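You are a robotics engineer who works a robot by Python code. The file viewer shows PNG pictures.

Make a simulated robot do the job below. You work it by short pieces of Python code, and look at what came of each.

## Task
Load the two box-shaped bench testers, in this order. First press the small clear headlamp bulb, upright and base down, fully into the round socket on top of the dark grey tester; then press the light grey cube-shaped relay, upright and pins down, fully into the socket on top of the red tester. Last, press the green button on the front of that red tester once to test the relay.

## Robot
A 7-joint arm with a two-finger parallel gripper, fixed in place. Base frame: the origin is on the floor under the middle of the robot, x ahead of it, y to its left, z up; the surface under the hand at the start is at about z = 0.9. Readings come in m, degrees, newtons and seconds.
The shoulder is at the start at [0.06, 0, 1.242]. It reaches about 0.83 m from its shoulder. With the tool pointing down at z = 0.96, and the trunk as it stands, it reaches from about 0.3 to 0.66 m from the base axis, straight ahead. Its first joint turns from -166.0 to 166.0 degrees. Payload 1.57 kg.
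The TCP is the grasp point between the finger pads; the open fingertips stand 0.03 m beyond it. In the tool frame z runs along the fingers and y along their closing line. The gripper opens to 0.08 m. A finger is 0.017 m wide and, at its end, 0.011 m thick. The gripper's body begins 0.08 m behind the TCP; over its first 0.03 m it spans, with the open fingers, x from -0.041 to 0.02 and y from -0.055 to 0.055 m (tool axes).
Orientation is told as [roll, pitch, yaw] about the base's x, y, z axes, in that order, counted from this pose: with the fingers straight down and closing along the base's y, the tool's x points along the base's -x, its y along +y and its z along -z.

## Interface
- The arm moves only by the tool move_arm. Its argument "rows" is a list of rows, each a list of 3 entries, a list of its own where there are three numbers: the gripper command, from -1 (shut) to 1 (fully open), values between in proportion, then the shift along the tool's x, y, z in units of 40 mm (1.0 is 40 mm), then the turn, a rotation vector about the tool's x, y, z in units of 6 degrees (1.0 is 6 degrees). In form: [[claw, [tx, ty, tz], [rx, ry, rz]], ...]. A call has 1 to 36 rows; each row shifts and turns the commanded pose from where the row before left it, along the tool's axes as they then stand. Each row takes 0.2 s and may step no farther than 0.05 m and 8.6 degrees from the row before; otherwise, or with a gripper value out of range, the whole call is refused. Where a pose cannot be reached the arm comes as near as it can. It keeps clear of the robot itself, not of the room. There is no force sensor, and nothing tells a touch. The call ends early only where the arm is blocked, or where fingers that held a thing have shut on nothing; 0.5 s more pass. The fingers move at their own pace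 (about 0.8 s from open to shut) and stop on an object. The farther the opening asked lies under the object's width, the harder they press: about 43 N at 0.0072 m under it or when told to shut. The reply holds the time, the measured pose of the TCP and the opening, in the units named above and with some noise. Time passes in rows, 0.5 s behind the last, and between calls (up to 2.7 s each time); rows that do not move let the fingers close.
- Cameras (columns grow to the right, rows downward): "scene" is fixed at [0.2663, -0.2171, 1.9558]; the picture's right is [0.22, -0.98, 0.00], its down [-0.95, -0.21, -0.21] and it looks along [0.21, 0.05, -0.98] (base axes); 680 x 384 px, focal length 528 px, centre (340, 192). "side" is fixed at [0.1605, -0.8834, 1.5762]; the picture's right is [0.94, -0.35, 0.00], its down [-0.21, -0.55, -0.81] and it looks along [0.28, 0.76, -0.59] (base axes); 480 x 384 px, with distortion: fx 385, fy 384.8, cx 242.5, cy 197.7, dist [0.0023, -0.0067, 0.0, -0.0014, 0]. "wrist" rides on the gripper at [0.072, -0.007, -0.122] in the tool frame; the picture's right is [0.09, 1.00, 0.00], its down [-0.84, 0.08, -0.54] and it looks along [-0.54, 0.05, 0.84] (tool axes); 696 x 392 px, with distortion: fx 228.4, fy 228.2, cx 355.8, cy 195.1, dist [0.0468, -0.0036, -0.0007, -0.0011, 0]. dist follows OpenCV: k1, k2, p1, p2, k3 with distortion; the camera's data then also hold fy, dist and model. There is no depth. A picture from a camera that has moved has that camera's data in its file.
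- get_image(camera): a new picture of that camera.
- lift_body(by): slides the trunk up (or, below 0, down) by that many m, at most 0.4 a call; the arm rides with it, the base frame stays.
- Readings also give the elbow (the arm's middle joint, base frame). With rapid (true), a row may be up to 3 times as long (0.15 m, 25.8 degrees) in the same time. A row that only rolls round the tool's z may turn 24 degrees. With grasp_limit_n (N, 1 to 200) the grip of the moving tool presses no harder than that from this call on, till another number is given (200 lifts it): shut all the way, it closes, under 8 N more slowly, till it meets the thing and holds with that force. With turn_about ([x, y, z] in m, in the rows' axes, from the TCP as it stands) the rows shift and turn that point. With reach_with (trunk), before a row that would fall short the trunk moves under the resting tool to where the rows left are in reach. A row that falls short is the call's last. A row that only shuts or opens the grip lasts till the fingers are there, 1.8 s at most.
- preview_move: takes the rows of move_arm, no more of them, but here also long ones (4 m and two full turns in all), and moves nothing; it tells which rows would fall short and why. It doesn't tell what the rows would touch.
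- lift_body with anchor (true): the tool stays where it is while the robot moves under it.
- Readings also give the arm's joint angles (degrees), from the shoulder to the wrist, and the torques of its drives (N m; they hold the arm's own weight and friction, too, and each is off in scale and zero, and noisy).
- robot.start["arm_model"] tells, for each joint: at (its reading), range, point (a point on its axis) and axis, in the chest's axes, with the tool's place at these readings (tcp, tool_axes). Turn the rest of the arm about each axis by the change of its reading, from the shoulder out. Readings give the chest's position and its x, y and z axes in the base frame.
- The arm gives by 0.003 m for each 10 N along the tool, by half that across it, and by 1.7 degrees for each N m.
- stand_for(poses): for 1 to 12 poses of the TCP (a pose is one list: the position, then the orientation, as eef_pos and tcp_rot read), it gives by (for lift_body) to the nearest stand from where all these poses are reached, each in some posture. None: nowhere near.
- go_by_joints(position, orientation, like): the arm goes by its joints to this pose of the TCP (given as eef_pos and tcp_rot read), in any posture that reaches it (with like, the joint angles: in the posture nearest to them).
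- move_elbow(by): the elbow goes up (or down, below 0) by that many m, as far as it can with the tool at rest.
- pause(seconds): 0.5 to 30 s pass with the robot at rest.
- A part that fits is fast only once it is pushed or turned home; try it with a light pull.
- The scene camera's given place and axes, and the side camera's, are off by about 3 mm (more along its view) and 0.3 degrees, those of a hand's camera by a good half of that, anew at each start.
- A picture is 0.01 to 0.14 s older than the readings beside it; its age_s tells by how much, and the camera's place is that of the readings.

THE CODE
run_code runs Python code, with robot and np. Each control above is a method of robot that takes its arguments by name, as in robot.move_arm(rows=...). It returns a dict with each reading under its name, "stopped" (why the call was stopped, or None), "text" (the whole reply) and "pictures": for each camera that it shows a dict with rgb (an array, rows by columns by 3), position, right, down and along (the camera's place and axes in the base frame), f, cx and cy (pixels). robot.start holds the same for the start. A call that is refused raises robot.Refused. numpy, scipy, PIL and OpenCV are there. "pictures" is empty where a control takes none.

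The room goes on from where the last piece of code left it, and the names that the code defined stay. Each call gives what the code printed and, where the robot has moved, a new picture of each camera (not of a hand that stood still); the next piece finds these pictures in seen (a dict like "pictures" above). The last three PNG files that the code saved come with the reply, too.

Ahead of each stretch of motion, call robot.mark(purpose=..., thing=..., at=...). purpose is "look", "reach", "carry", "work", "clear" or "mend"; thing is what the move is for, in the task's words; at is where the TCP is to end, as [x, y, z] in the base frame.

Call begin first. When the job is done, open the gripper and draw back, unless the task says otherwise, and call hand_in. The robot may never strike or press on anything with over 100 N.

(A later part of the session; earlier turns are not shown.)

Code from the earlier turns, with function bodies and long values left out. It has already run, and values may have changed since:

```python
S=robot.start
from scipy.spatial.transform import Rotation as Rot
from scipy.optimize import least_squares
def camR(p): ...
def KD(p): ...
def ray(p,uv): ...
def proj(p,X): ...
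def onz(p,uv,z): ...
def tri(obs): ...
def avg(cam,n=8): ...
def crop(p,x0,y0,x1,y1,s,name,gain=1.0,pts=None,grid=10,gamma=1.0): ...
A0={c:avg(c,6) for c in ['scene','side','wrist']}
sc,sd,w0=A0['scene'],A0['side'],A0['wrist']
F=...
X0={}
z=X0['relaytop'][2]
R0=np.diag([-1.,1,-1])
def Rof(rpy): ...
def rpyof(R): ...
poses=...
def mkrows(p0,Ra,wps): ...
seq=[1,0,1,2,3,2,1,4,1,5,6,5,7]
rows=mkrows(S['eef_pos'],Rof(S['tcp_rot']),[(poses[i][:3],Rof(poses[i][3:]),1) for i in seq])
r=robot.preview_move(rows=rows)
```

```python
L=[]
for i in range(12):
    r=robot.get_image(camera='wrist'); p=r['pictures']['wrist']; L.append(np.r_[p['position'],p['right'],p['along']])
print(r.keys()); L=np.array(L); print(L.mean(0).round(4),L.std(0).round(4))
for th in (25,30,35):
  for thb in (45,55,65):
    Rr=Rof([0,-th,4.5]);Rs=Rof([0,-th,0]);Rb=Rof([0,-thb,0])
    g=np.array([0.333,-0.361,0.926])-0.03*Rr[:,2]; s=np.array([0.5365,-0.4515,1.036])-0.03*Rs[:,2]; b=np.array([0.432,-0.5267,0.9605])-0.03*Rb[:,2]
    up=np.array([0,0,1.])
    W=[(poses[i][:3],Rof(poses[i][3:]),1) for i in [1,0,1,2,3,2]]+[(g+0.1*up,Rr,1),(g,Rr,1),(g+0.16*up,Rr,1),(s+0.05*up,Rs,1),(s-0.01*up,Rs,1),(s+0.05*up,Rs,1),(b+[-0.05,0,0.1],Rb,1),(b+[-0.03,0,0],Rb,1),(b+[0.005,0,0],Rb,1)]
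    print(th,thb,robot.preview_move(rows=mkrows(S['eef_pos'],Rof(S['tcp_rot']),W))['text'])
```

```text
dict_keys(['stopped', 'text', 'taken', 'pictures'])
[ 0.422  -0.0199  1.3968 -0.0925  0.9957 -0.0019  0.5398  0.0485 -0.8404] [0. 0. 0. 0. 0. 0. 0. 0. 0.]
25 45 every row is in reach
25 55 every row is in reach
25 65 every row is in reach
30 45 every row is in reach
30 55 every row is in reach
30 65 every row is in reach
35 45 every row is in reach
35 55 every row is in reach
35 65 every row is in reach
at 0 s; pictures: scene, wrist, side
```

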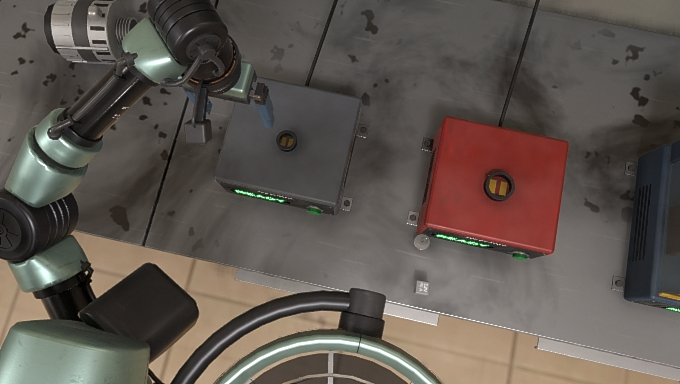

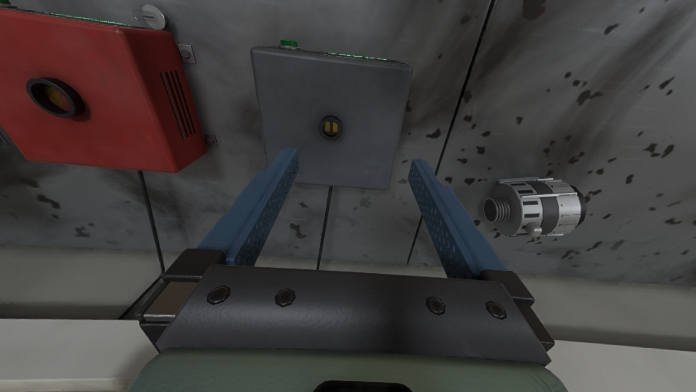

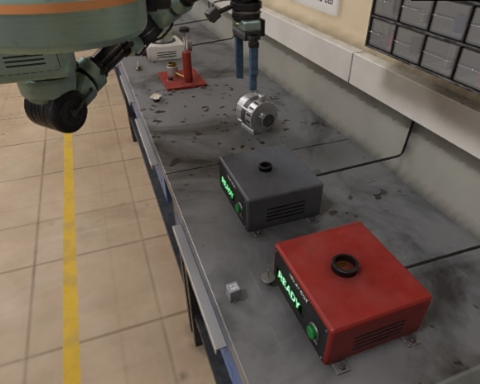

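```python
AM=S['arm_model']
def fk(r):
    q=np.array(r['joint angles'])-np.array(AM['at'])
    R=np.eye(3);t=np.zeros(3)
    for a,pt,dq in zip(AM['axis'],AM['point'],q):
        a=np.array(a)/np.linalg.norm(a);pt=np.array(pt)
        Ri=Rot.from_rotvec(a*np.radians(dq)).as_matrix(); t=t+R@(pt-Ri@pt); R=R@Ri
    C=np.array(r['chest axes']).T
    return np.array(r['chest position'])+C@(R@np.array(AM['tcp'])+t), C@R@np.array(AM['tool_axes']).T
def jac(r):
    q=np.array(r['joint angles'])-np.array(AM['at'])
    R=np.eye(3);t=np.zeros(3);ax=[];pp=[]
    for a,pt,dq in zip(AM['axis'],AM['point'],q):
        a=np.array(a)/np.linalg.norm(a);pt=np.array(pt); ax.append(R@a);pp.append(R@pt+t)
        Ri=Rot.from_rotvec(a*np.radians(dq)).as_matrix(); t=t+R@(pt-Ri@pt); R=R@Ri
    e=R@np.array(AM['tcp'])+t
    return np.array([np.r_[np.cross(a,e-p),a] for a,p in zip(ax,pp)]).T
cur={'p':np.array([0.4955,-0.0135,1.2763]),'R':Rof([0,0,0]),'g':1.0}
def G(w): return w/0.04-1
LOG=[]
def report(r):
    LOG.append((dict(cur),{k:v for k,v in r.items() if k!='pictures'},{k:v for k,v in r['pictures'].get('wrist',{}).items() if k!='rgb'}))
    p,R=fk(r)
    print('t',r['t'],'stopped',r['stopped'],'\n cmd',cur['p'].round(4),rpyof(cur['R']).round(2),'\n meas',r['eef_pos'],r['tcp_rot'],'gap',r['finger_gap'],'\n fk',p.round(4),rpyof(R).round(2),'\n q',r['joint angles'],'\n tau',r['joint torques'],'elbow',r['elbow'],'chest',r['chest position'])
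    if 'wrist' in r['pictures']: print(' cam',r['pictures']['wrist']['position'],r['pictures']['wrist']['along'])
def run(wps,**kw):
    rows=mkrows(cur['p'],cur['R'],wps)
    r=robot.move_arm(rows=rows,**kw)
    cur.update(p=np.array(wps[-1][0],float),R=wps[-1][1],g=wps[-1][2]); report(r); return r
def curve(ctrl,R1=None,g1=None,n=10,rspan=(0,1),gspan=(0,1),start=None):
    # Bezier from the current pose through control points, eased
    st=start or (cur['p'],cur['R'],cur['g'])
    P=[np.array(st[0],float)]+[np.array(c,float) for c in ctrl]
    Ra=st[1]; R1=Ra if R1 is None else R1; g0=st[2]; g1=g0 if g1 is None else g1
    def bz(u):
        Q=P
        while len(Q)>1: Q=[(1-u)*a+u*b for a,b in zip(Q[:-1],Q[1:])]
        return Q[0]
    U=np.linspace(0,1,400);B=np.array([bz(u) for u in U]);s=np.r_[0,np.cumsum(np.linalg.norm(np.diff(B,axis=0),axis=1))]
    s=s/s[-1] if s[-1]>0 else U
    rv=Rot.from_matrix(Ra.T@R1).as_rotvec();out=[]
    for i in range(1,n+1):
        e=0.5-0.5*np.cos(np.pi*i/n)
        fr=np.clip((e-rspan[0])/(rspan[1]-rspan[0]),0,1); fg=np.clip((e-gspan[0])/(gspan[1]-gspan[0]),0,1)
        out.append((bz(np.interp(e,s,U)),Ra@Rot.from_rotvec(rv*fr).as_matrix(),g0+(g1-g0)*fg))
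    return out
robot.mark(purpose='reach',thing='headlamp bulb',at=[0.4216,-0.3454,0.954])
W=curve([[0.42,-0.3454,1.2],[0.42,-0.3454,1.05]],g1=G(0.04),n=16,gspan=(0.1,0.8))
r1=run(W)
A1={c:avg(c,5) for c in ['scene','side','wrist']}
crop(A1['wrist'],240,0,460,220,5,'a.png',1.5)
crop(A1['side'],215,160,330,310,7,'b.png',1.6)
```

```text
t 3.6 stopped None 
 cmd [ 0.42   -0.3454  1.05  ] [0. 0. 0.] 
 meas [0.4203, -0.3452, 1.0488] [0.1, -0.1, 0.0] gap 0.041 
 fk [ 0.4224 -0.3447  1.049 ] [ 0.08 -0.12  0.15] 
 q [4.0, 96.5, 91.9, 79.4, -96.6, -89.4, -83.4] 
 tau [-0.31, 11.74, -5.79, 0.01, -0.06, -0.01, 0.0] elbow [0.3569, -0.0528, 1.274] chest [0.0014, 0.0003, 1.241]
at 4 s; pictures: scene, wrist, side, a.png, b.png
```

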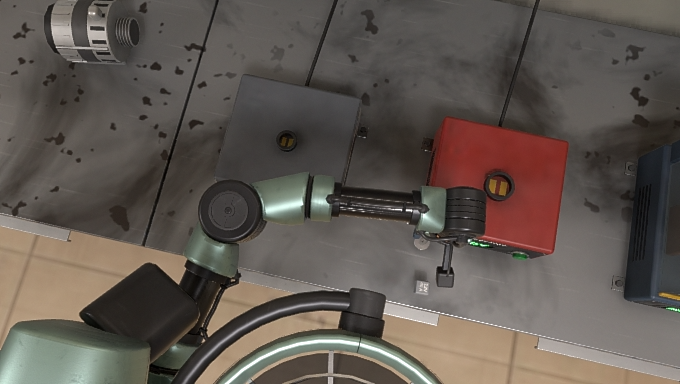

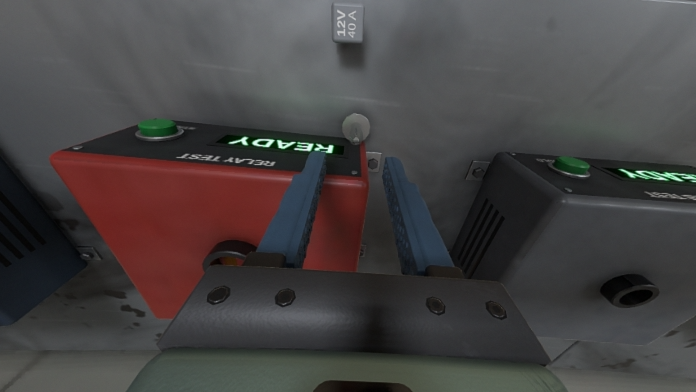

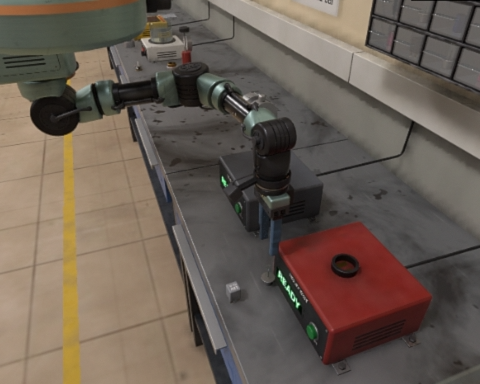

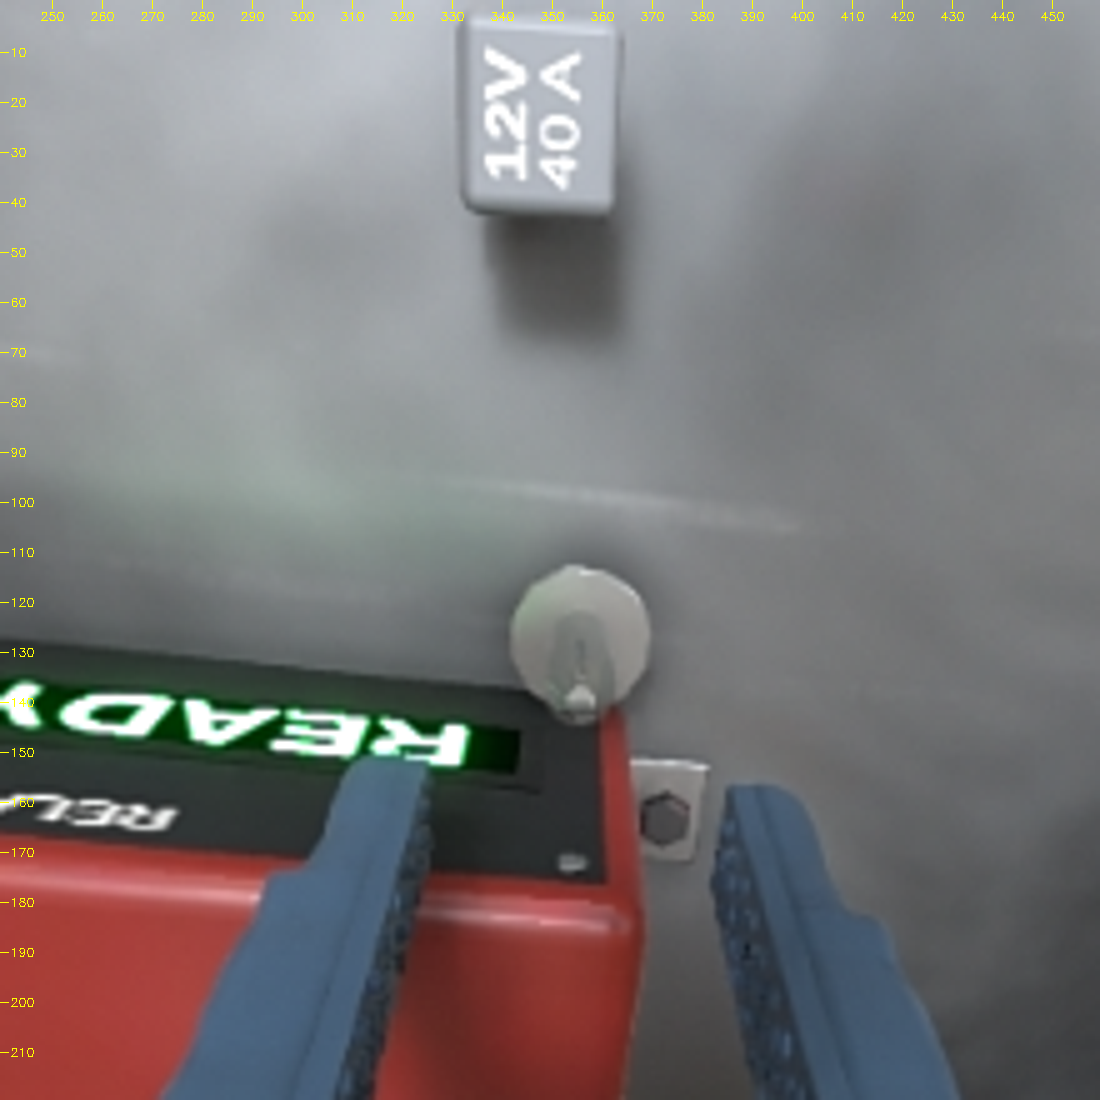

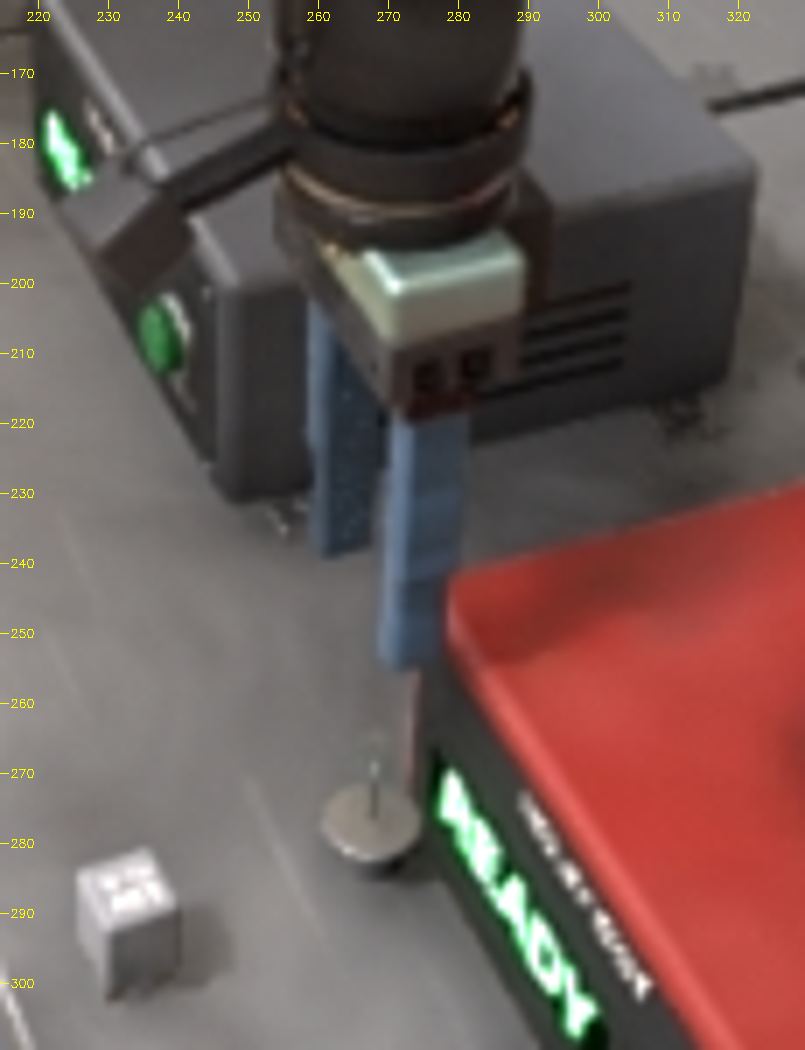

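```python
w1=A1['wrist']; print({k:v for k,v in w1.items() if k!='rgb'})
for w,r in ((w0,S),(w1,r1)):
    R=Rof(r['tcp_rot']); print(R.T@(w['position']-np.array(r['eef_pos'])),(R.T@camR(w)).T.round(4))
crop(w1,295,100,415,195,9,'a.png',1.7)
crop(w1,455,140,680,320,5,'b.png',2.2)
crop(w1,40,105,270,280,5,'c.png',1.8)
```

```text
{'position': array([ 0.3476, -0.3525,  1.1709]), 'right': array([-9.450e-02,  9.956e-01,  9.000e-04]), 'down': array([0.8348, 0.0788, 0.545 ]), 'along': array([ 0.5424,  0.0523, -0.8384]), 'f': 228.4, 'cx': 355.8, 'cy': 195.1, 'fy': 228.2, 'dist': array([ 0.0468, -0.0036, -0.0007, -0.0011,  0.    ]), 'model': 'radial', 'age_s': 0.022}
[ 0.07398889 -0.00642914 -0.1205    ] [[ 0.0942  0.9956  0.0019]
 [-0.8366  0.0802 -0.542 ]
 [-0.5397  0.0495  0.8404]]
[ 0.07248678 -0.00708666 -0.12223925] [[ 9.450e-02  9.955e-01  7.000e-04]
 [-8.357e-01  7.970e-02 -5.434e-01]
 [-5.410e-01  5.080e-02  8.395e-01]]
at 4 s; pictures: a.png, b.png, c.png
```

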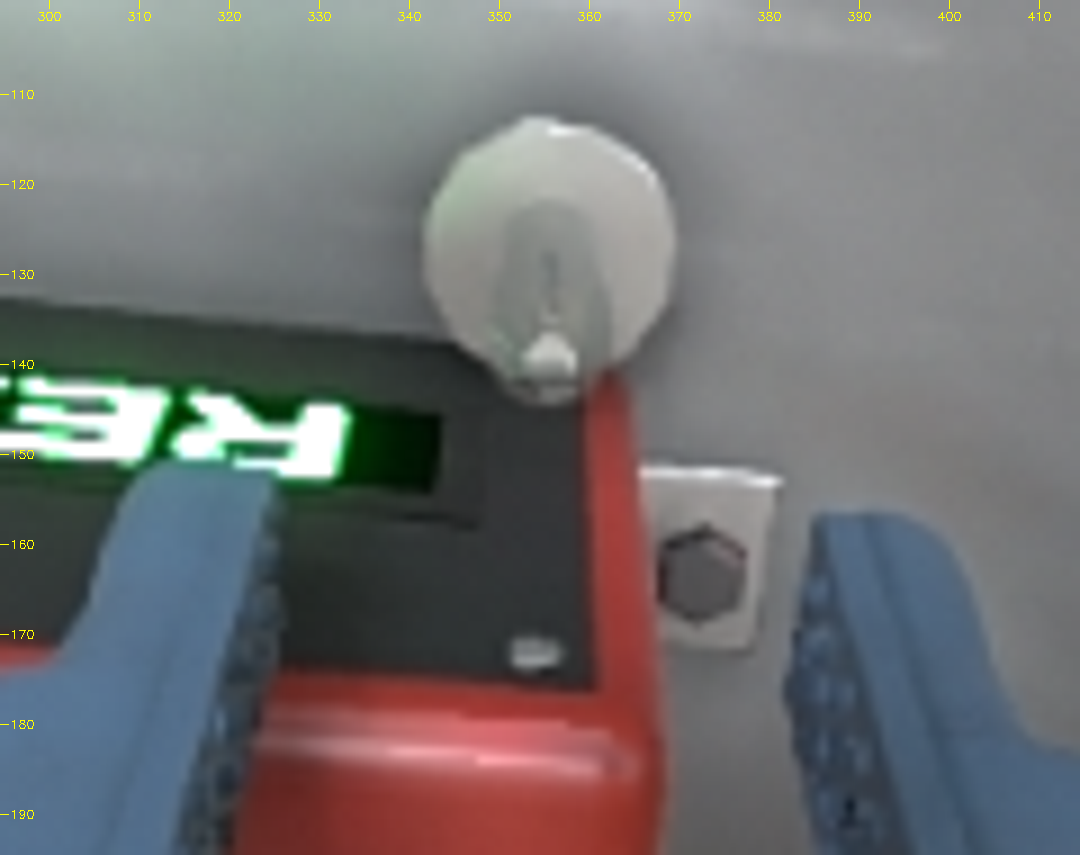

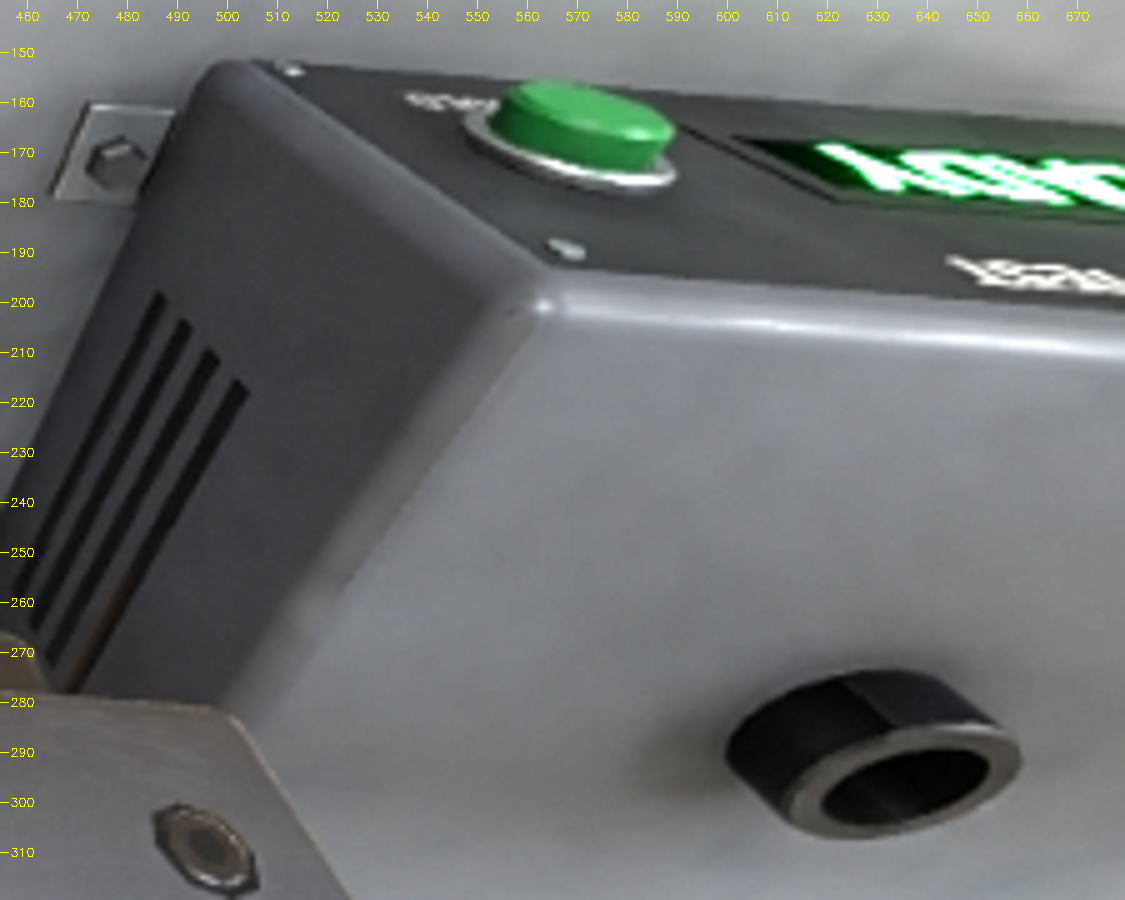

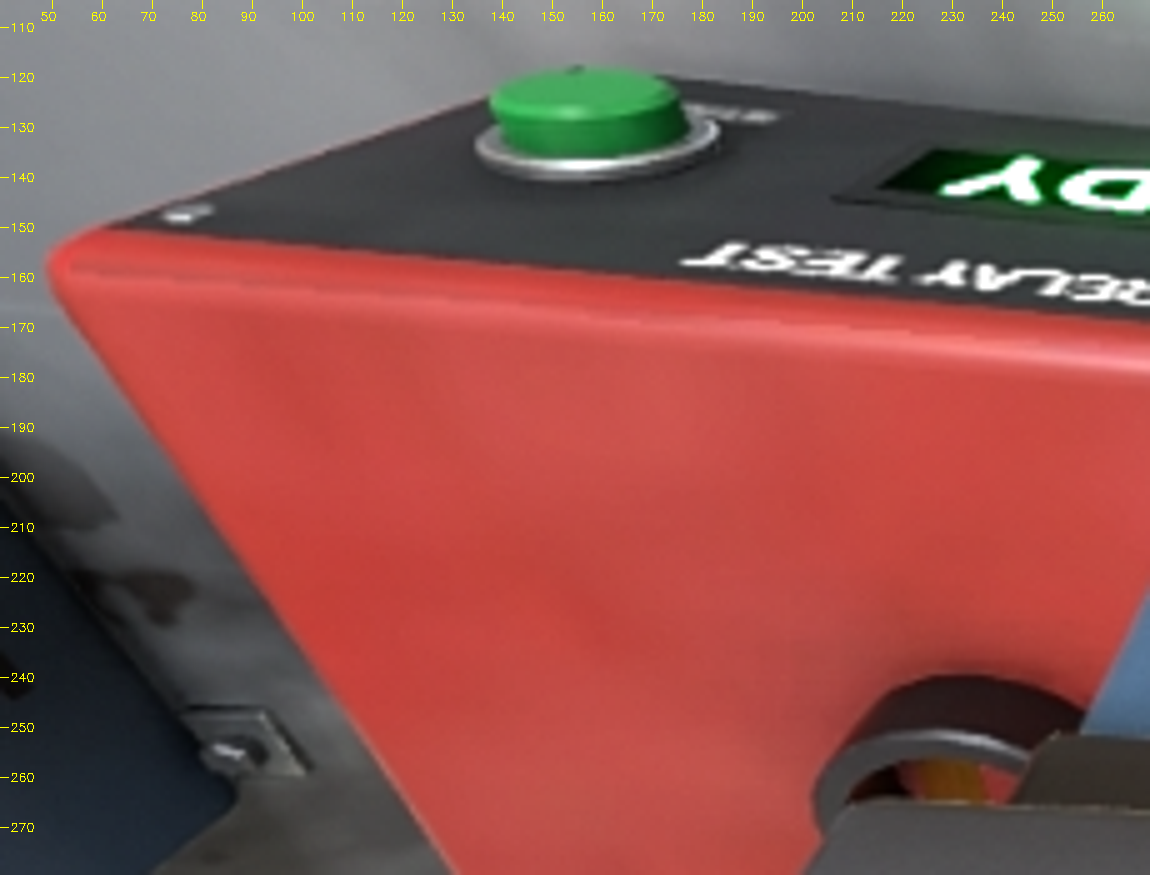

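```python
Mn_t=np.array([0.0723,-0.007,-0.1218]); 
Mn_R=camR({'right':[0.0944,0.9955,0.001],'down':[-0.836,0.080,-0.5428],'along':[-0.5404,0.0502,0.84]})
views={'w0':(np.array([0.4955,-0.0135,1.2758]),Rof([0,0,-0.05])),'w1':(np.array(r1['eef_pos']),Rof(r1['tcp_rot']))}
OBS={
'gsock':{'sc':(286,139.5),'sd':(264.9,164.8),'w0':(330.3,128.5),'w1':(635.0,296.3)},
'rsock':{'sc':(499.3,185.0),'sd':(344.8,263.2),'w0':(51.3,98.1)},
'flange':{'sc':(421.4,241.4),'sd':(267.7,276.8),'w0':(153.2,17.1),'w1':(355.5,127.4)},
'relaytop':{'sc':(422,287.1),'sd':(232.5,286.3),'w1':(347.4,23.5)},
'rbtn':{'sc':(519.3,257.3),'sd':(309.7,331.5),'w1':(156.9,123.2)},
'gbtn':{'sc':(313.5,211.8),'sd':(237,208),'w0':(288.3,40.0),'w1':(572.8,161.7)},
'boltRF':{'sc':(412.3,217.1),'w0':(184.3,53.5),'w1':(372.5,163.8)},
'boltRB':{'sc':(426.6,142.6),'w0':(209.2,141.3)},
'boltGF':{'sc':(346.5,202.5),'sd':(258.6,232),'w1':(478.6,173.0)},
'scrRL':{'sc':(429.8,228.8),'sd':(275.3,250.3),'w1':(354,172)},
'scrRR':{'sc':(544,254),'sd':(325.7,330.3),'w1':(77,147.3)},
'scrGR':{'sc':(330,207),'sd':(244.2,201.3),'w1':(568,189.4)},
}
TOBS=[('w1','w1',(0.0085,-0.0205,0.03),(325.0,151.7),1.0),('w1','w1',(0.0085,0.0205,0.03),(384.8,156.7),1.0),
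('w1','w1',(-0.0085,-0.0205,0.03),(326,171),1.5),('w1','w1',(-0.0085,0.0205,0.03),(381.6,176),1.5),
('w0','w0',(0.0085,-0.04,0.03),(297.5,148.2),1.0),('w0','w0',(0.0085,0.04,0.03),(412,158.6),1.0),
('w0','w0',(-0.0085,-0.04,0.03),(298.3,168),1.5),('w0','w0',(-0.0085,0.04,0.03),(407.3,178),1.5),
('sd','w0',(0,0.04,0.03),(239.3,77.8),0.6),('sd','w1',(0,0.0205,0.03),(264,238.5),0.6)]
def mkcam(base,pos,R):
    q={k:v for k,v in base.items()}; q.update(position=pos,right=R[:,0],down=R[:,1],along=R[:,2]); return q
def bundle(verbose=True):
    vk=list(views);pk=list(OBS)
    def unpack(x):
        C={};T={}
        for i,(n,b) in enumerate((('sc',sc),('sd',sd))):
            d=x[6*i:6*i+6];R=camR(b);C[n]=mkcam(b,b['position']+R@d[:3],R@Rot.from_rotvec(d[3:]).as_matrix())
        mt=Mn_t+x[12:15];mR=Mn_R@Rot.from_rotvec(x[15:18]).as_matrix()
        for i,n in enumerate(vk):
            d=x[18+6*i:24+6*i];p=views[n][0]+d[:3];R=Rot.from_rotvec(d[3:]).as_matrix()@views[n][1]
            T[n]=(p,R);C[n]=mkcam(w0,p+R@mt,R@mR)
        return C,T,dict(zip(pk,x[18+6*len(vk):].reshape(-1,3))),mt,mR
    sig=np.r_[[.002,.002,.005]+[np.radians(.2)]*3,[.002,.002,.005]+[np.radians(.2)]*3,[.0013]*3+[np.radians(.15)]*3,np.tile([.0005]*3+[np.radians(.08)]*3,len(vk))]
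    def res(x):
        C,T,X,_,_=unpack(x);o=[x[:len(sig)]/sig]
        for k in pk:
            for c,uv in OBS[k].items(): o.append((proj(C[c],X[k])[0]-uv)/0.35)
        for c,v,pt,uv,s in TOBS: o.append((proj(C[c],T[v][0]+T[v][1]@np.array(pt))[0]-uv)/s)
        return np.concatenate(o)
    x=np.zeros(len(sig)+3*len(pk));C,_,_,_,_=unpack(x)
    x[len(sig):]=np.concatenate([tri([(C[c],uv) for c,uv in OBS[k].items()])[0] for k in pk])
    s=least_squares(res,x,x_scale=0.001,loss='soft_l1',f_scale=2);C,T,X,mt,mR=unpack(s.x)
    if verbose:
        print('cost',s.cost,'priors',(s.x[:len(sig)]/sig).round(1),'mount',mt.round(4))
        for k in pk: print(k,X[k].round(4),{c:(proj(C[c],X[k])[0]-uv).round(1).tolist() for c,uv in OBS[k].items()})
        print([(proj(C[c],T[v][0]+T[v][1]@np.array(pt))[0]-uv).round(1).tolist() for c,v,pt,uv,s_ in TOBS])
        for v in vk: print(v,T[v][0].round(4),rpyof(T[v][1]).round(2))
    return C,T,X,mt,mR
C,T,X,mt,mR=bundle()
print('glass top',tri([(C['w1'],(355.7,139)),(C['w0'],(136,14.3)),(C['sd'],(268,265))]))
print('flange d',np.linalg.norm(onz(C['w1'],(341.6,127),X['flange'][2])-onz(C['w1'],(369.4,127),X['flange'][2])))
print('glass d',np.linalg.norm(onz(C['w1'],(349.3,136),0.948)-onz(C['w1'],(362.3,136),0.948)))
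def circ(c,r,n=36): 
    a=np.linspace(0,2*np.pi,n,endpoint=False); return np.array(c)+r*np.c_[np.cos(a),np.sin(a),0*a]
f=X['flange'];g=X['gsock']
pts=np.r_[circ(f,0.0158),circ([f[0],f[1],0.902],0.0115),circ([f[0],f[1],0.95],0.0065)]
crop(w0,120,0,190,45,15,'a.png',1.5,pts=proj(C['w0'],pts))
crop(sd,250,258,290,295,22,'b.png',1.6,pts=proj(C['sd'],pts))
pts=np.r_[circ(g,0.0185),circ(g,0.013),circ(g-[0,0,0.014],0.0185)]
crop(w1,590,265,670,315,14,'c.png',2.4,pts=proj(C['w1'],pts))
```

```text
cost 18.7347336467582 priors [-0.4 -0.4 -0.2  0.6 -0.7 -0.2  0.1  0.4 -0.1 -0.1  0.7  0.3 -1.   0.8
  0.4 -0.1  0.6  0.5 -0.2  0.2 -0.4  0.6  0.2 -0.1  0.1 -0.2  0.4 -0.3
 -0.  -0. ] mount [ 0.071  -0.0059 -0.1213]
gsock [ 0.5402 -0.0501  1.022 ] {'sc': [-0.2, -0.0], 'sd': [-0.0, -0.1], 'w0': [-0.2, 0.0], 'w1': [-0.0, -0.0]}
rsock [ 0.5401 -0.4504  1.022 ] {'sc': [0.3, 0.2], 'sd': [-0.1, -0.1], 'w0': [0.1, 0.1]}
flange [ 0.4245 -0.344   0.9167] {'sc': [0.2, 0.0], 'sd': [-0.1, 0.2], 'w0': [0.1, -0.3], 'w1': [0.1, 0.3]}
relaytop [ 0.3364 -0.3587  0.9367] {'sc': [0.2, -0.3], 'sd': [0.4, 0.1], 'w1': [0.1, -0.2]}
rbtn [ 0.4287 -0.5251  0.9536] {'sc': [-0.4, 0.3], 'sd': [-0.2, 0.3], 'w1': [-0.1, 0.3]}
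gbtn [ 0.4294 -0.125   0.954 ] {'sc': [-0.2, 0.2], 'sd': [-0.4, 0.2], 'w0': [-0.1, 0.1], 'w1': [-0.0, 0.2]}
boltRF [ 0.4702 -0.3182  0.9076] {'sc': [0.2, -0.0], 'w0': [0.1, -0.1], 'w1': [0.1, 0.0]}
boltRB [ 0.6292 -0.3169  0.9106] {'sc': [-0.0, 0.1], 'w0': [0.0, 0.1]}
boltGF [ 0.4707 -0.1817  0.9069] {'sc': [-0.1, -0.0], 'sd': [0.3, -0.7], 'w1': [-0.1, -0.3]}
scrRL [ 0.4388 -0.3443  0.9954] {'sc': [-0.3, -0.1], 'sd': [-0.2, -0.0], 'w1': [-0.2, 0.0]}
scrRR [ 0.4389 -0.5561  0.9949] {'sc': [0.1, -0.2], 'sd': [0.0, -0.1], 'w1': [0.0, -0.1]}
scrGR [ 0.4389 -0.1569  0.9957] {'sc': [0.1, -0.2], 'sd': [0.2, 0.2], 'w1': [0.1, -0.1]}
[[1.4, -1.0], [-0.4, -0.8], [-0.1, 1.4], [-0.9, 1.0], [0.6, -0.1], [-0.5, -0.4], [0.9, 2.1], [-0.9, 1.1], [0.5, -0.1], [0.1, -0.1]]
w0 [ 0.4954 -0.0134  1.2756] [ 0.05  0.01 -0.06]
w1 [ 0.4204 -0.3453  1.049 ] [ 0.07 -0.1  -0.  ]
glass top (array([ 0.42455413, -0.34299977,  0.95346759]), [array([0.9, 0.3]), array([-0.6, -0.2]), array([0.1, 0.3])])
flange d 0.030698878490914162
glass d 0.012870316000416826
at 4 s; pictures: a.png, b.png, c.png
```

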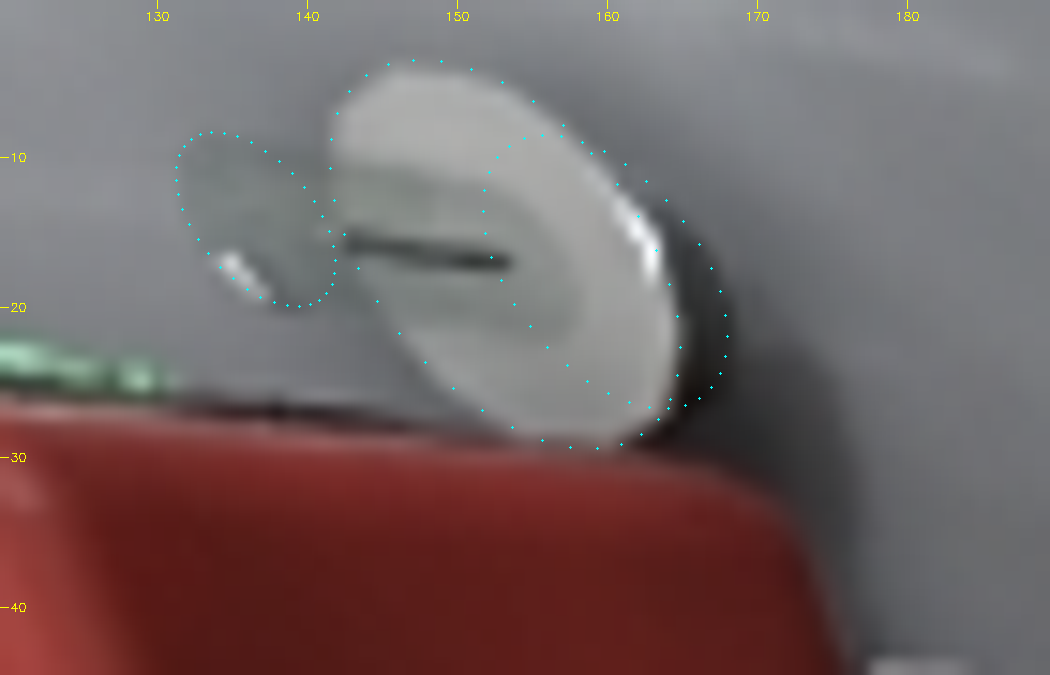

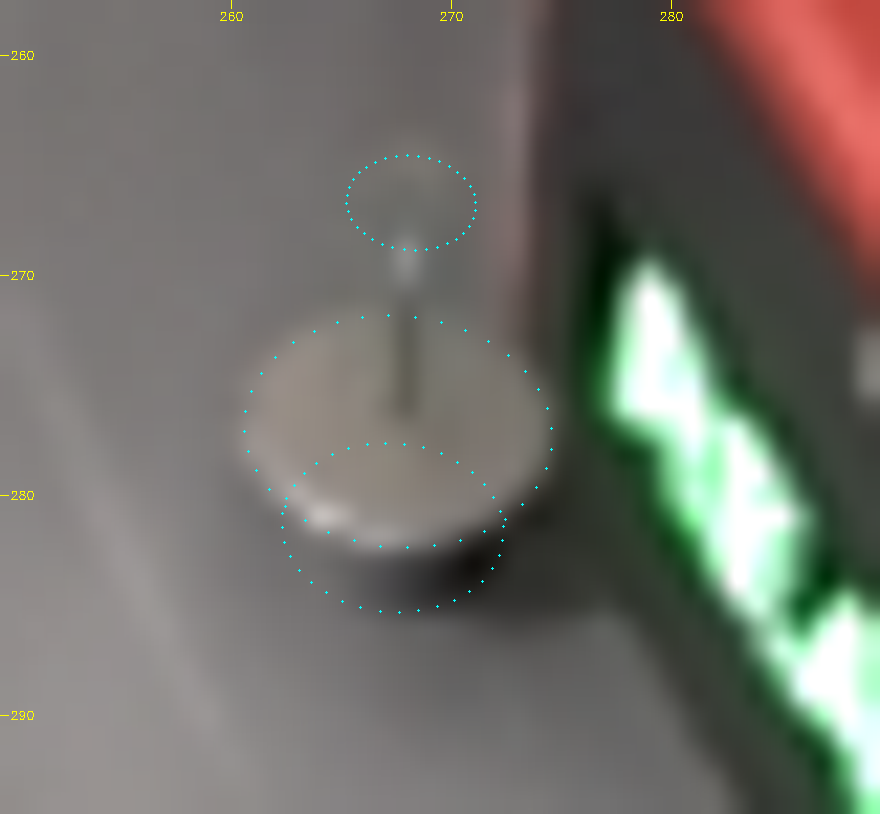

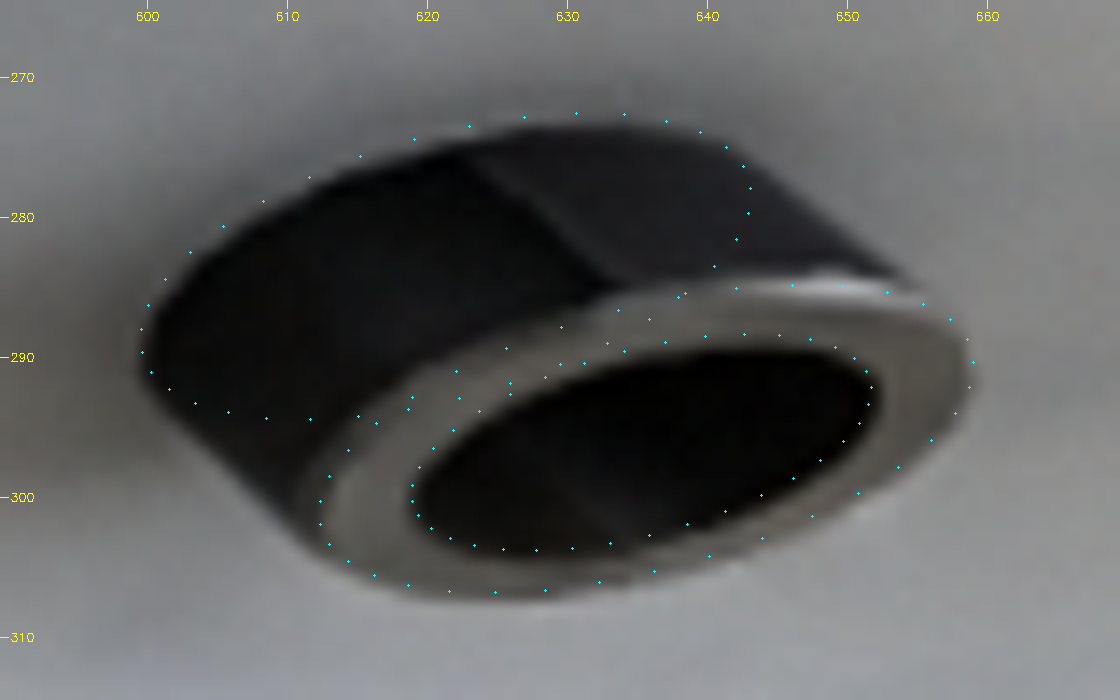

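```python
robot.mark(purpose='reach',thing='headlamp bulb',at=[0.424,-0.344,0.95])
W=curve([[0.4235,-0.344,1.0],[0.4238,-0.344,0.9503]],g1=G(0.03),n=7)
r2=run(W)
A2={c:avg(c,5) for c in ['scene','side','wrist']}
crop(A2['wrist'],295,120,415,230,9,'a.png',1.7)
crop(A2['side'],235,230,305,305,12,'b.png',1.6)
```

```text
t 5.5 stopped None 
 cmd [ 0.4238 -0.344   0.9503] [0. 0. 0.] 
 meas [0.4232, -0.3421, 0.9505] [0.3, 0.0, 0.1] gap 0.0298 
 fk [ 0.4233 -0.342   0.9503] [ 0.16 -0.05  0.07] 
 q [4.4, 88.3, 99.1, 78.3, -90.1, -80.9, -82.9] 
 tau [-0.18, 11.77, -5.23, 0.87, 0.04, 0.11, -0.04] elbow [0.3564, -0.0526, 1.2228] chest [-0.0005, 0.0001, 1.2372]
at 5 s; pictures: scene, wrist, side, a.png, b.png
```

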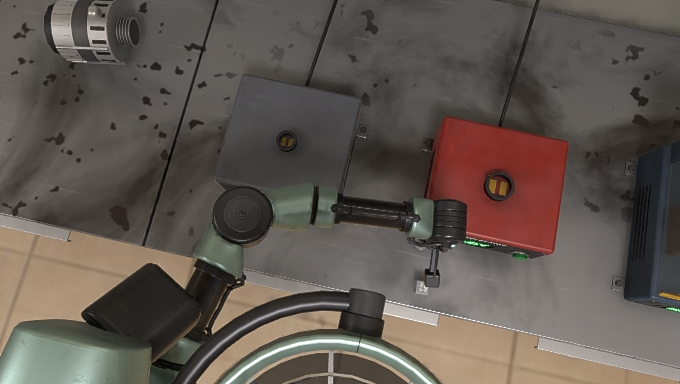

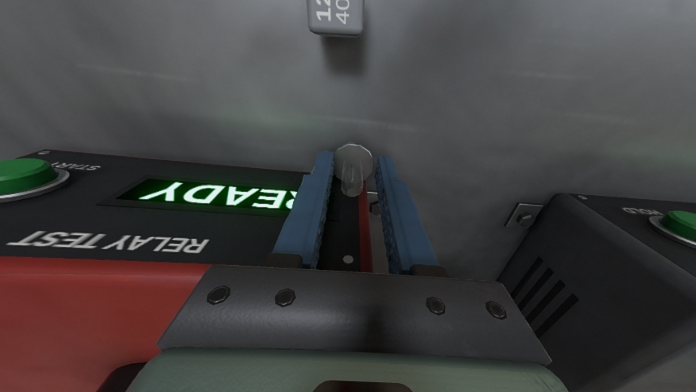

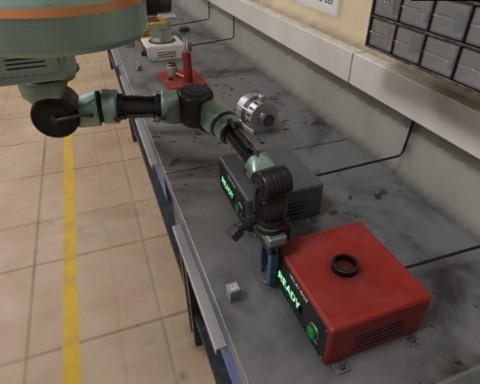

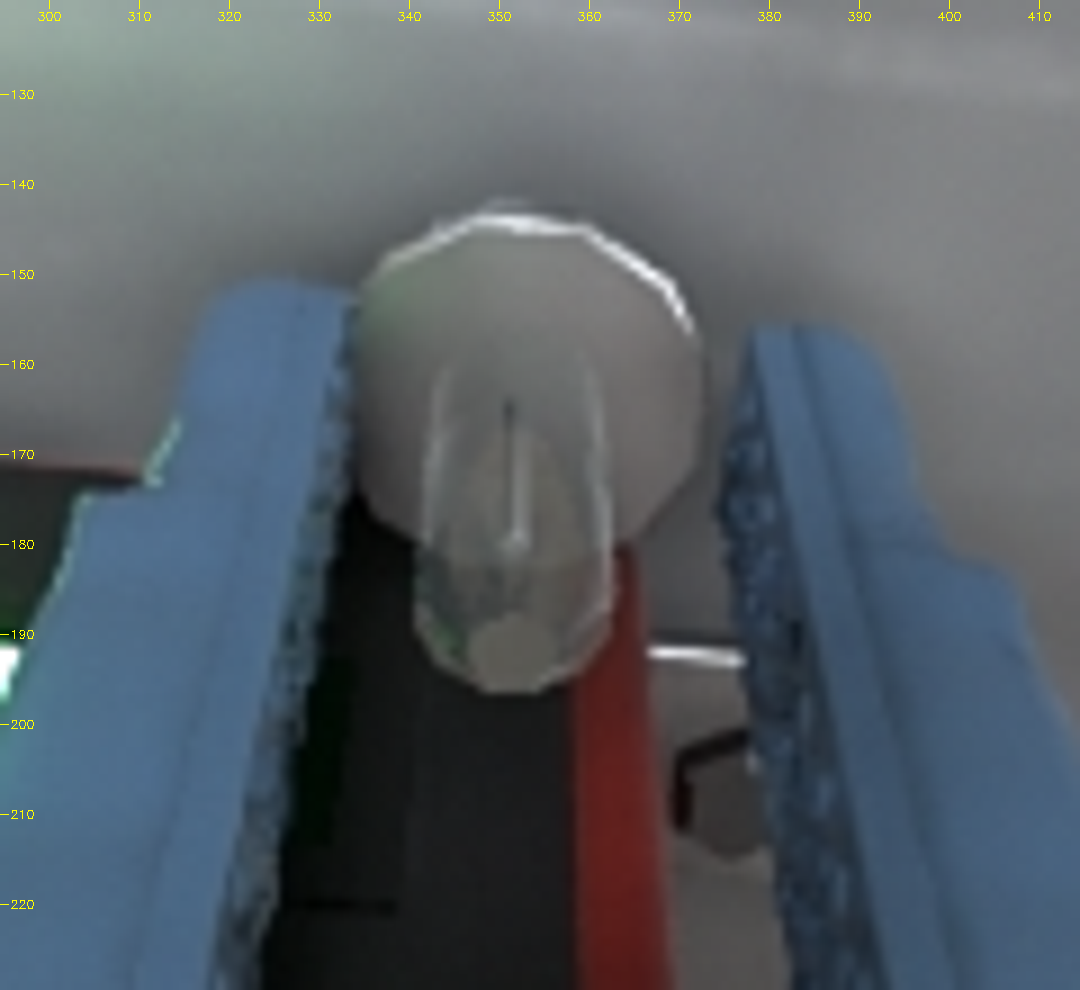

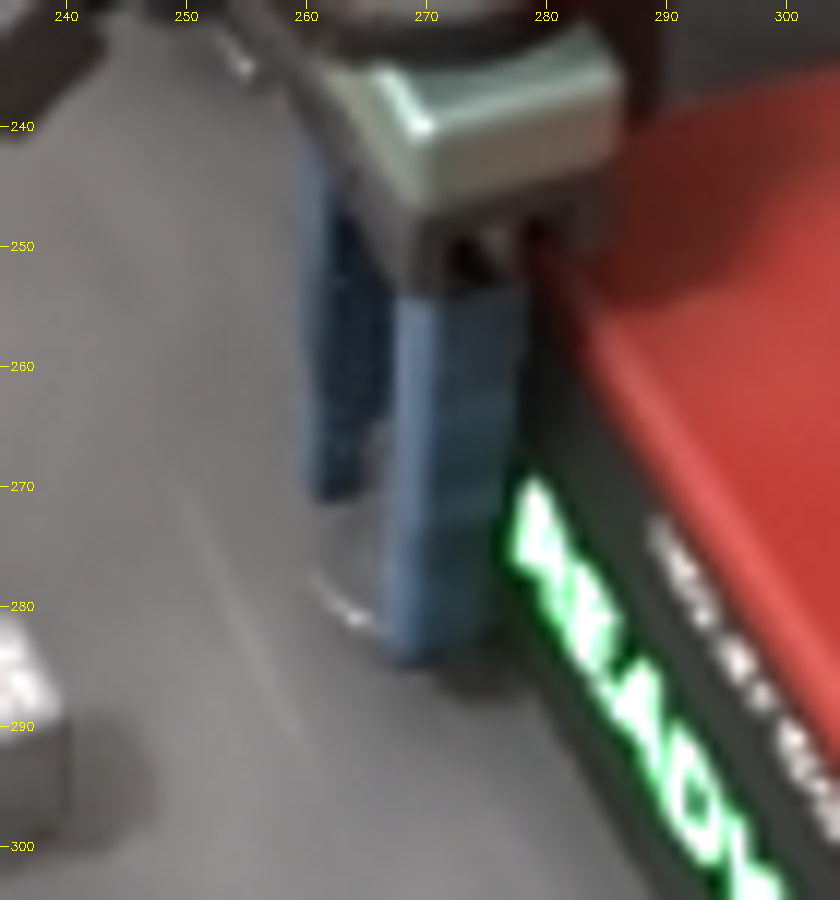

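```python
w2=A2['wrist']
def toolfromcam(w):
    R=camR(w)@Mn_R.T; return w['position']-R@Mn_t,R
for w in (w0,w1,w2,seen['wrist']):
    p,R=toolfromcam(w); print(p.round(4),rpyof(R).round(2))
views['w2']=toolfromcam(w2)
OBS['flange']['w2']=(352,163.0)
crop(w2,490,180,620,250,8,'a.png',2.2)
crop(w2,295,0,385,60,10,'b.png',1.6)
crop(w2,325,235,385,275,10,'c.png',1.8)
```

```text
[ 0.4942 -0.0131  1.2749] [-0.05  0.05 -0.11]
[ 0.4202 -0.3452  1.0493] [ 0.13 -0.14  0.01]
[ 0.4227 -0.3416  0.9503] [ 0.2   0.06 -0.01]
[ 0.4227 -0.3416  0.9503] [ 0.2   0.06 -0.01]
at 5 s; pictures: a.png, b.png, c.png
```

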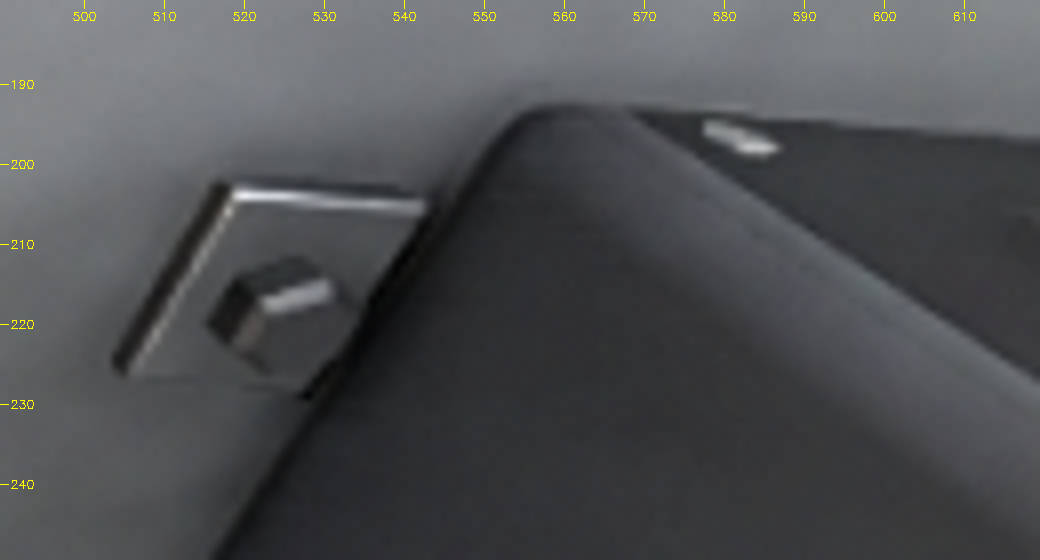

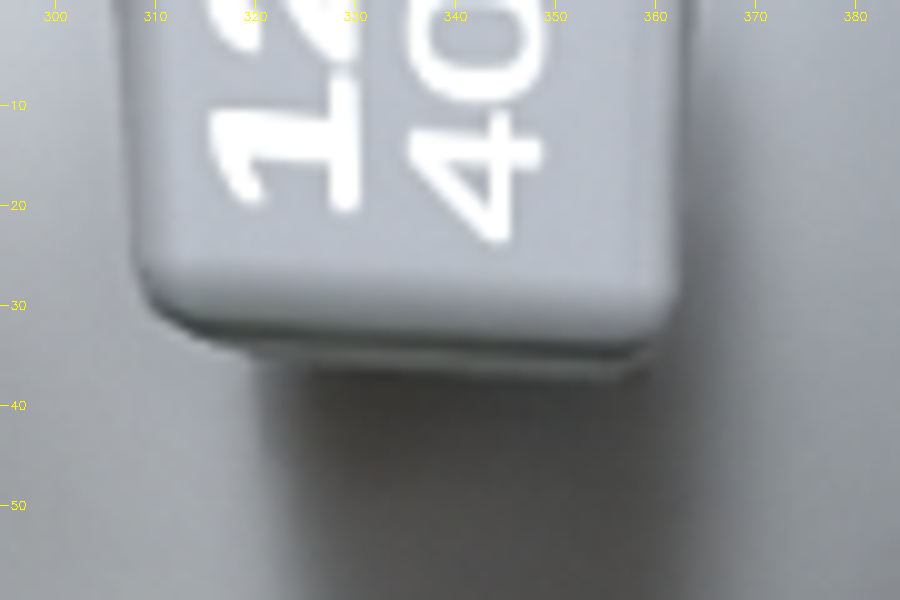

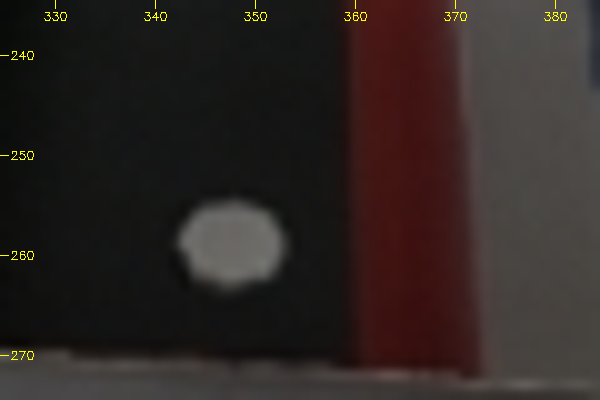

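```python
OBS['boltGF']['w2']=(528,221.6); OBS['scrRL']['w2']=(347.6,259)
views['w2']=(np.array([0.423,-0.3419,0.9504]),Rof([0.22,0,0.05]))
C,T,X,mt,mR=bundle()
print(T['w2'][1].T@(X['flange']-T['w2'][0]))
```

```text
cost 22.72368520978947 priors [-0.5 -0.4 -0.1  0.5 -0.7 -0.1  0.1  0.5 -0.   0.   0.6  0.4 -1.1  0.8
  0.4  0.1  0.6  0.5 -0.3  0.1 -0.4  0.7  0.2 -0.2 -0.3  0.3  0.9  0.2
 -0.1 -0.1  0.5 -0.4 -0.4 -0.6  0.2  0.2] mount [ 0.0709 -0.0059 -0.1213]
gsock [ 0.5398 -0.0501  1.0225] {'sc': [-0.3, -0.0], 'sd': [-0.0, -0.1], 'w0': [-0.2, 0.0], 'w1': [-0.0, -0.0]}
rsock [ 0.5398 -0.4502  1.022 ] {'sc': [0.3, 0.2], 'sd': [-0.1, -0.1], 'w0': [0.1, 0.1]}
flange [ 0.4241 -0.3438  0.9167] {'sc': [0.1, 0.1], 'sd': [-0.1, 0.3], 'w0': [0.2, -0.4], 'w1': [-0.1, 0.2], 'w2': [0.1, 0.1]}
relaytop [ 0.3362 -0.3584  0.9369] {'sc': [0.1, -0.3], 'sd': [0.4, 0.1], 'w1': [0.1, -0.2]}
rbtn [ 0.4284 -0.5248  0.9536] {'sc': [-0.4, 0.3], 'sd': [-0.2, 0.3], 'w1': [-0.1, 0.3]}
gbtn [ 0.4291 -0.1249  0.9545] {'sc': [-0.2, 0.2], 'sd': [-0.4, 0.2], 'w0': [-0.1, 0.1], 'w1': [-0.0, 0.2]}
boltRF [ 0.4699 -0.3179  0.908 ] {'sc': [0.2, -0.0], 'w0': [0.1, -0.1], 'w1': [0.0, 0.0]}
boltRB [ 0.6289 -0.3168  0.9105] {'sc': [-0.0, 0.1], 'w0': [0.0, 0.1]}
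boltGF [ 0.4699 -0.1824  0.9098] {'sc': [0.2, 0.1], 'sd': [0.2, -1.2], 'w1': [0.2, 0.1], 'w2': [-0.1, -0.3]}
scrRL [ 0.4387 -0.3439  0.995 ] {'sc': [-0.4, -0.2], 'sd': [-0.1, 0.1], 'w1': [-0.1, -0.1], 'w2': [-0.0, 0.1]}
scrRR [ 0.4386 -0.5558  0.9949] {'sc': [0.1, -0.3], 'sd': [0.0, -0.1], 'w1': [0.0, -0.1]}
scrGR [ 0.4386 -0.1569  0.9963] {'sc': [0.1, -0.2], 'sd': [0.2, 0.2], 'w1': [0.1, -0.1]}
[[1.4, -1.0], [-0.4, -0.8], [-0.1, 1.4], [-0.9, 1.0], [0.6, -0.1], [-0.4, -0.4], [0.9, 2.1], [-0.9, 1.1], [0.5, -0.0], [0.1, -0.1]]
w0 [ 0.4953 -0.0134  1.2756] [ 0.05  0.02 -0.06]
w1 [ 0.4202 -0.3451  1.0492] [ 0.12 -0.11 -0.01]
w2 [ 0.4233 -0.3421  0.9502] [0.17 0.02 0.06]
[-0.00084533 -0.00177219  0.03348155]
at 5 s; pictures: none, as the robot has not moved
```

```python
robot.mark(purpose='reach',thing='headlamp bulb',at=[0.424,-0.3438,0.9485])
p=cur['p']+[0.0006,-0.0015,-0.0018];R=cur['R']
r3=run([(p,R,G(0.024)),(p,R,-1)],grasp_limit_n=15)
A3={c:avg(c,5) for c in ['side','wrist']}
print(toolfromcam(A3['wrist'])[0])
crop(A3['wrist'],295,120,415,230,9,'a.png',1.7)
crop(A3['side'],235,230,305,305,12,'b.png',1.6)
```

```text
t 7.2 stopped None 
 cmd [ 0.4244 -0.3455  0.9485] [0. 0. 0.] 
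 meas [0.4239, -0.3429, 0.9506] [0.0, 0.0, 0.1] gap 0.0127 
 fk [ 0.4236 -0.3444  0.9502] [-0.11 -0.04  0.16] 
 q [4.7, 88.1, 98.9, 77.8, -90.0, -80.8, -82.8] 
 tau [-0.45, 11.11, -4.91, 0.75, 0.0, 0.07, -0.02] elbow [0.3555, -0.0527, 1.2204] chest [-0.0007, 0.0002, 1.2372]
[ 0.42419841 -0.34369832  0.94995857]
at 7 s; pictures: scene, wrist, side, a.png, b.png
```

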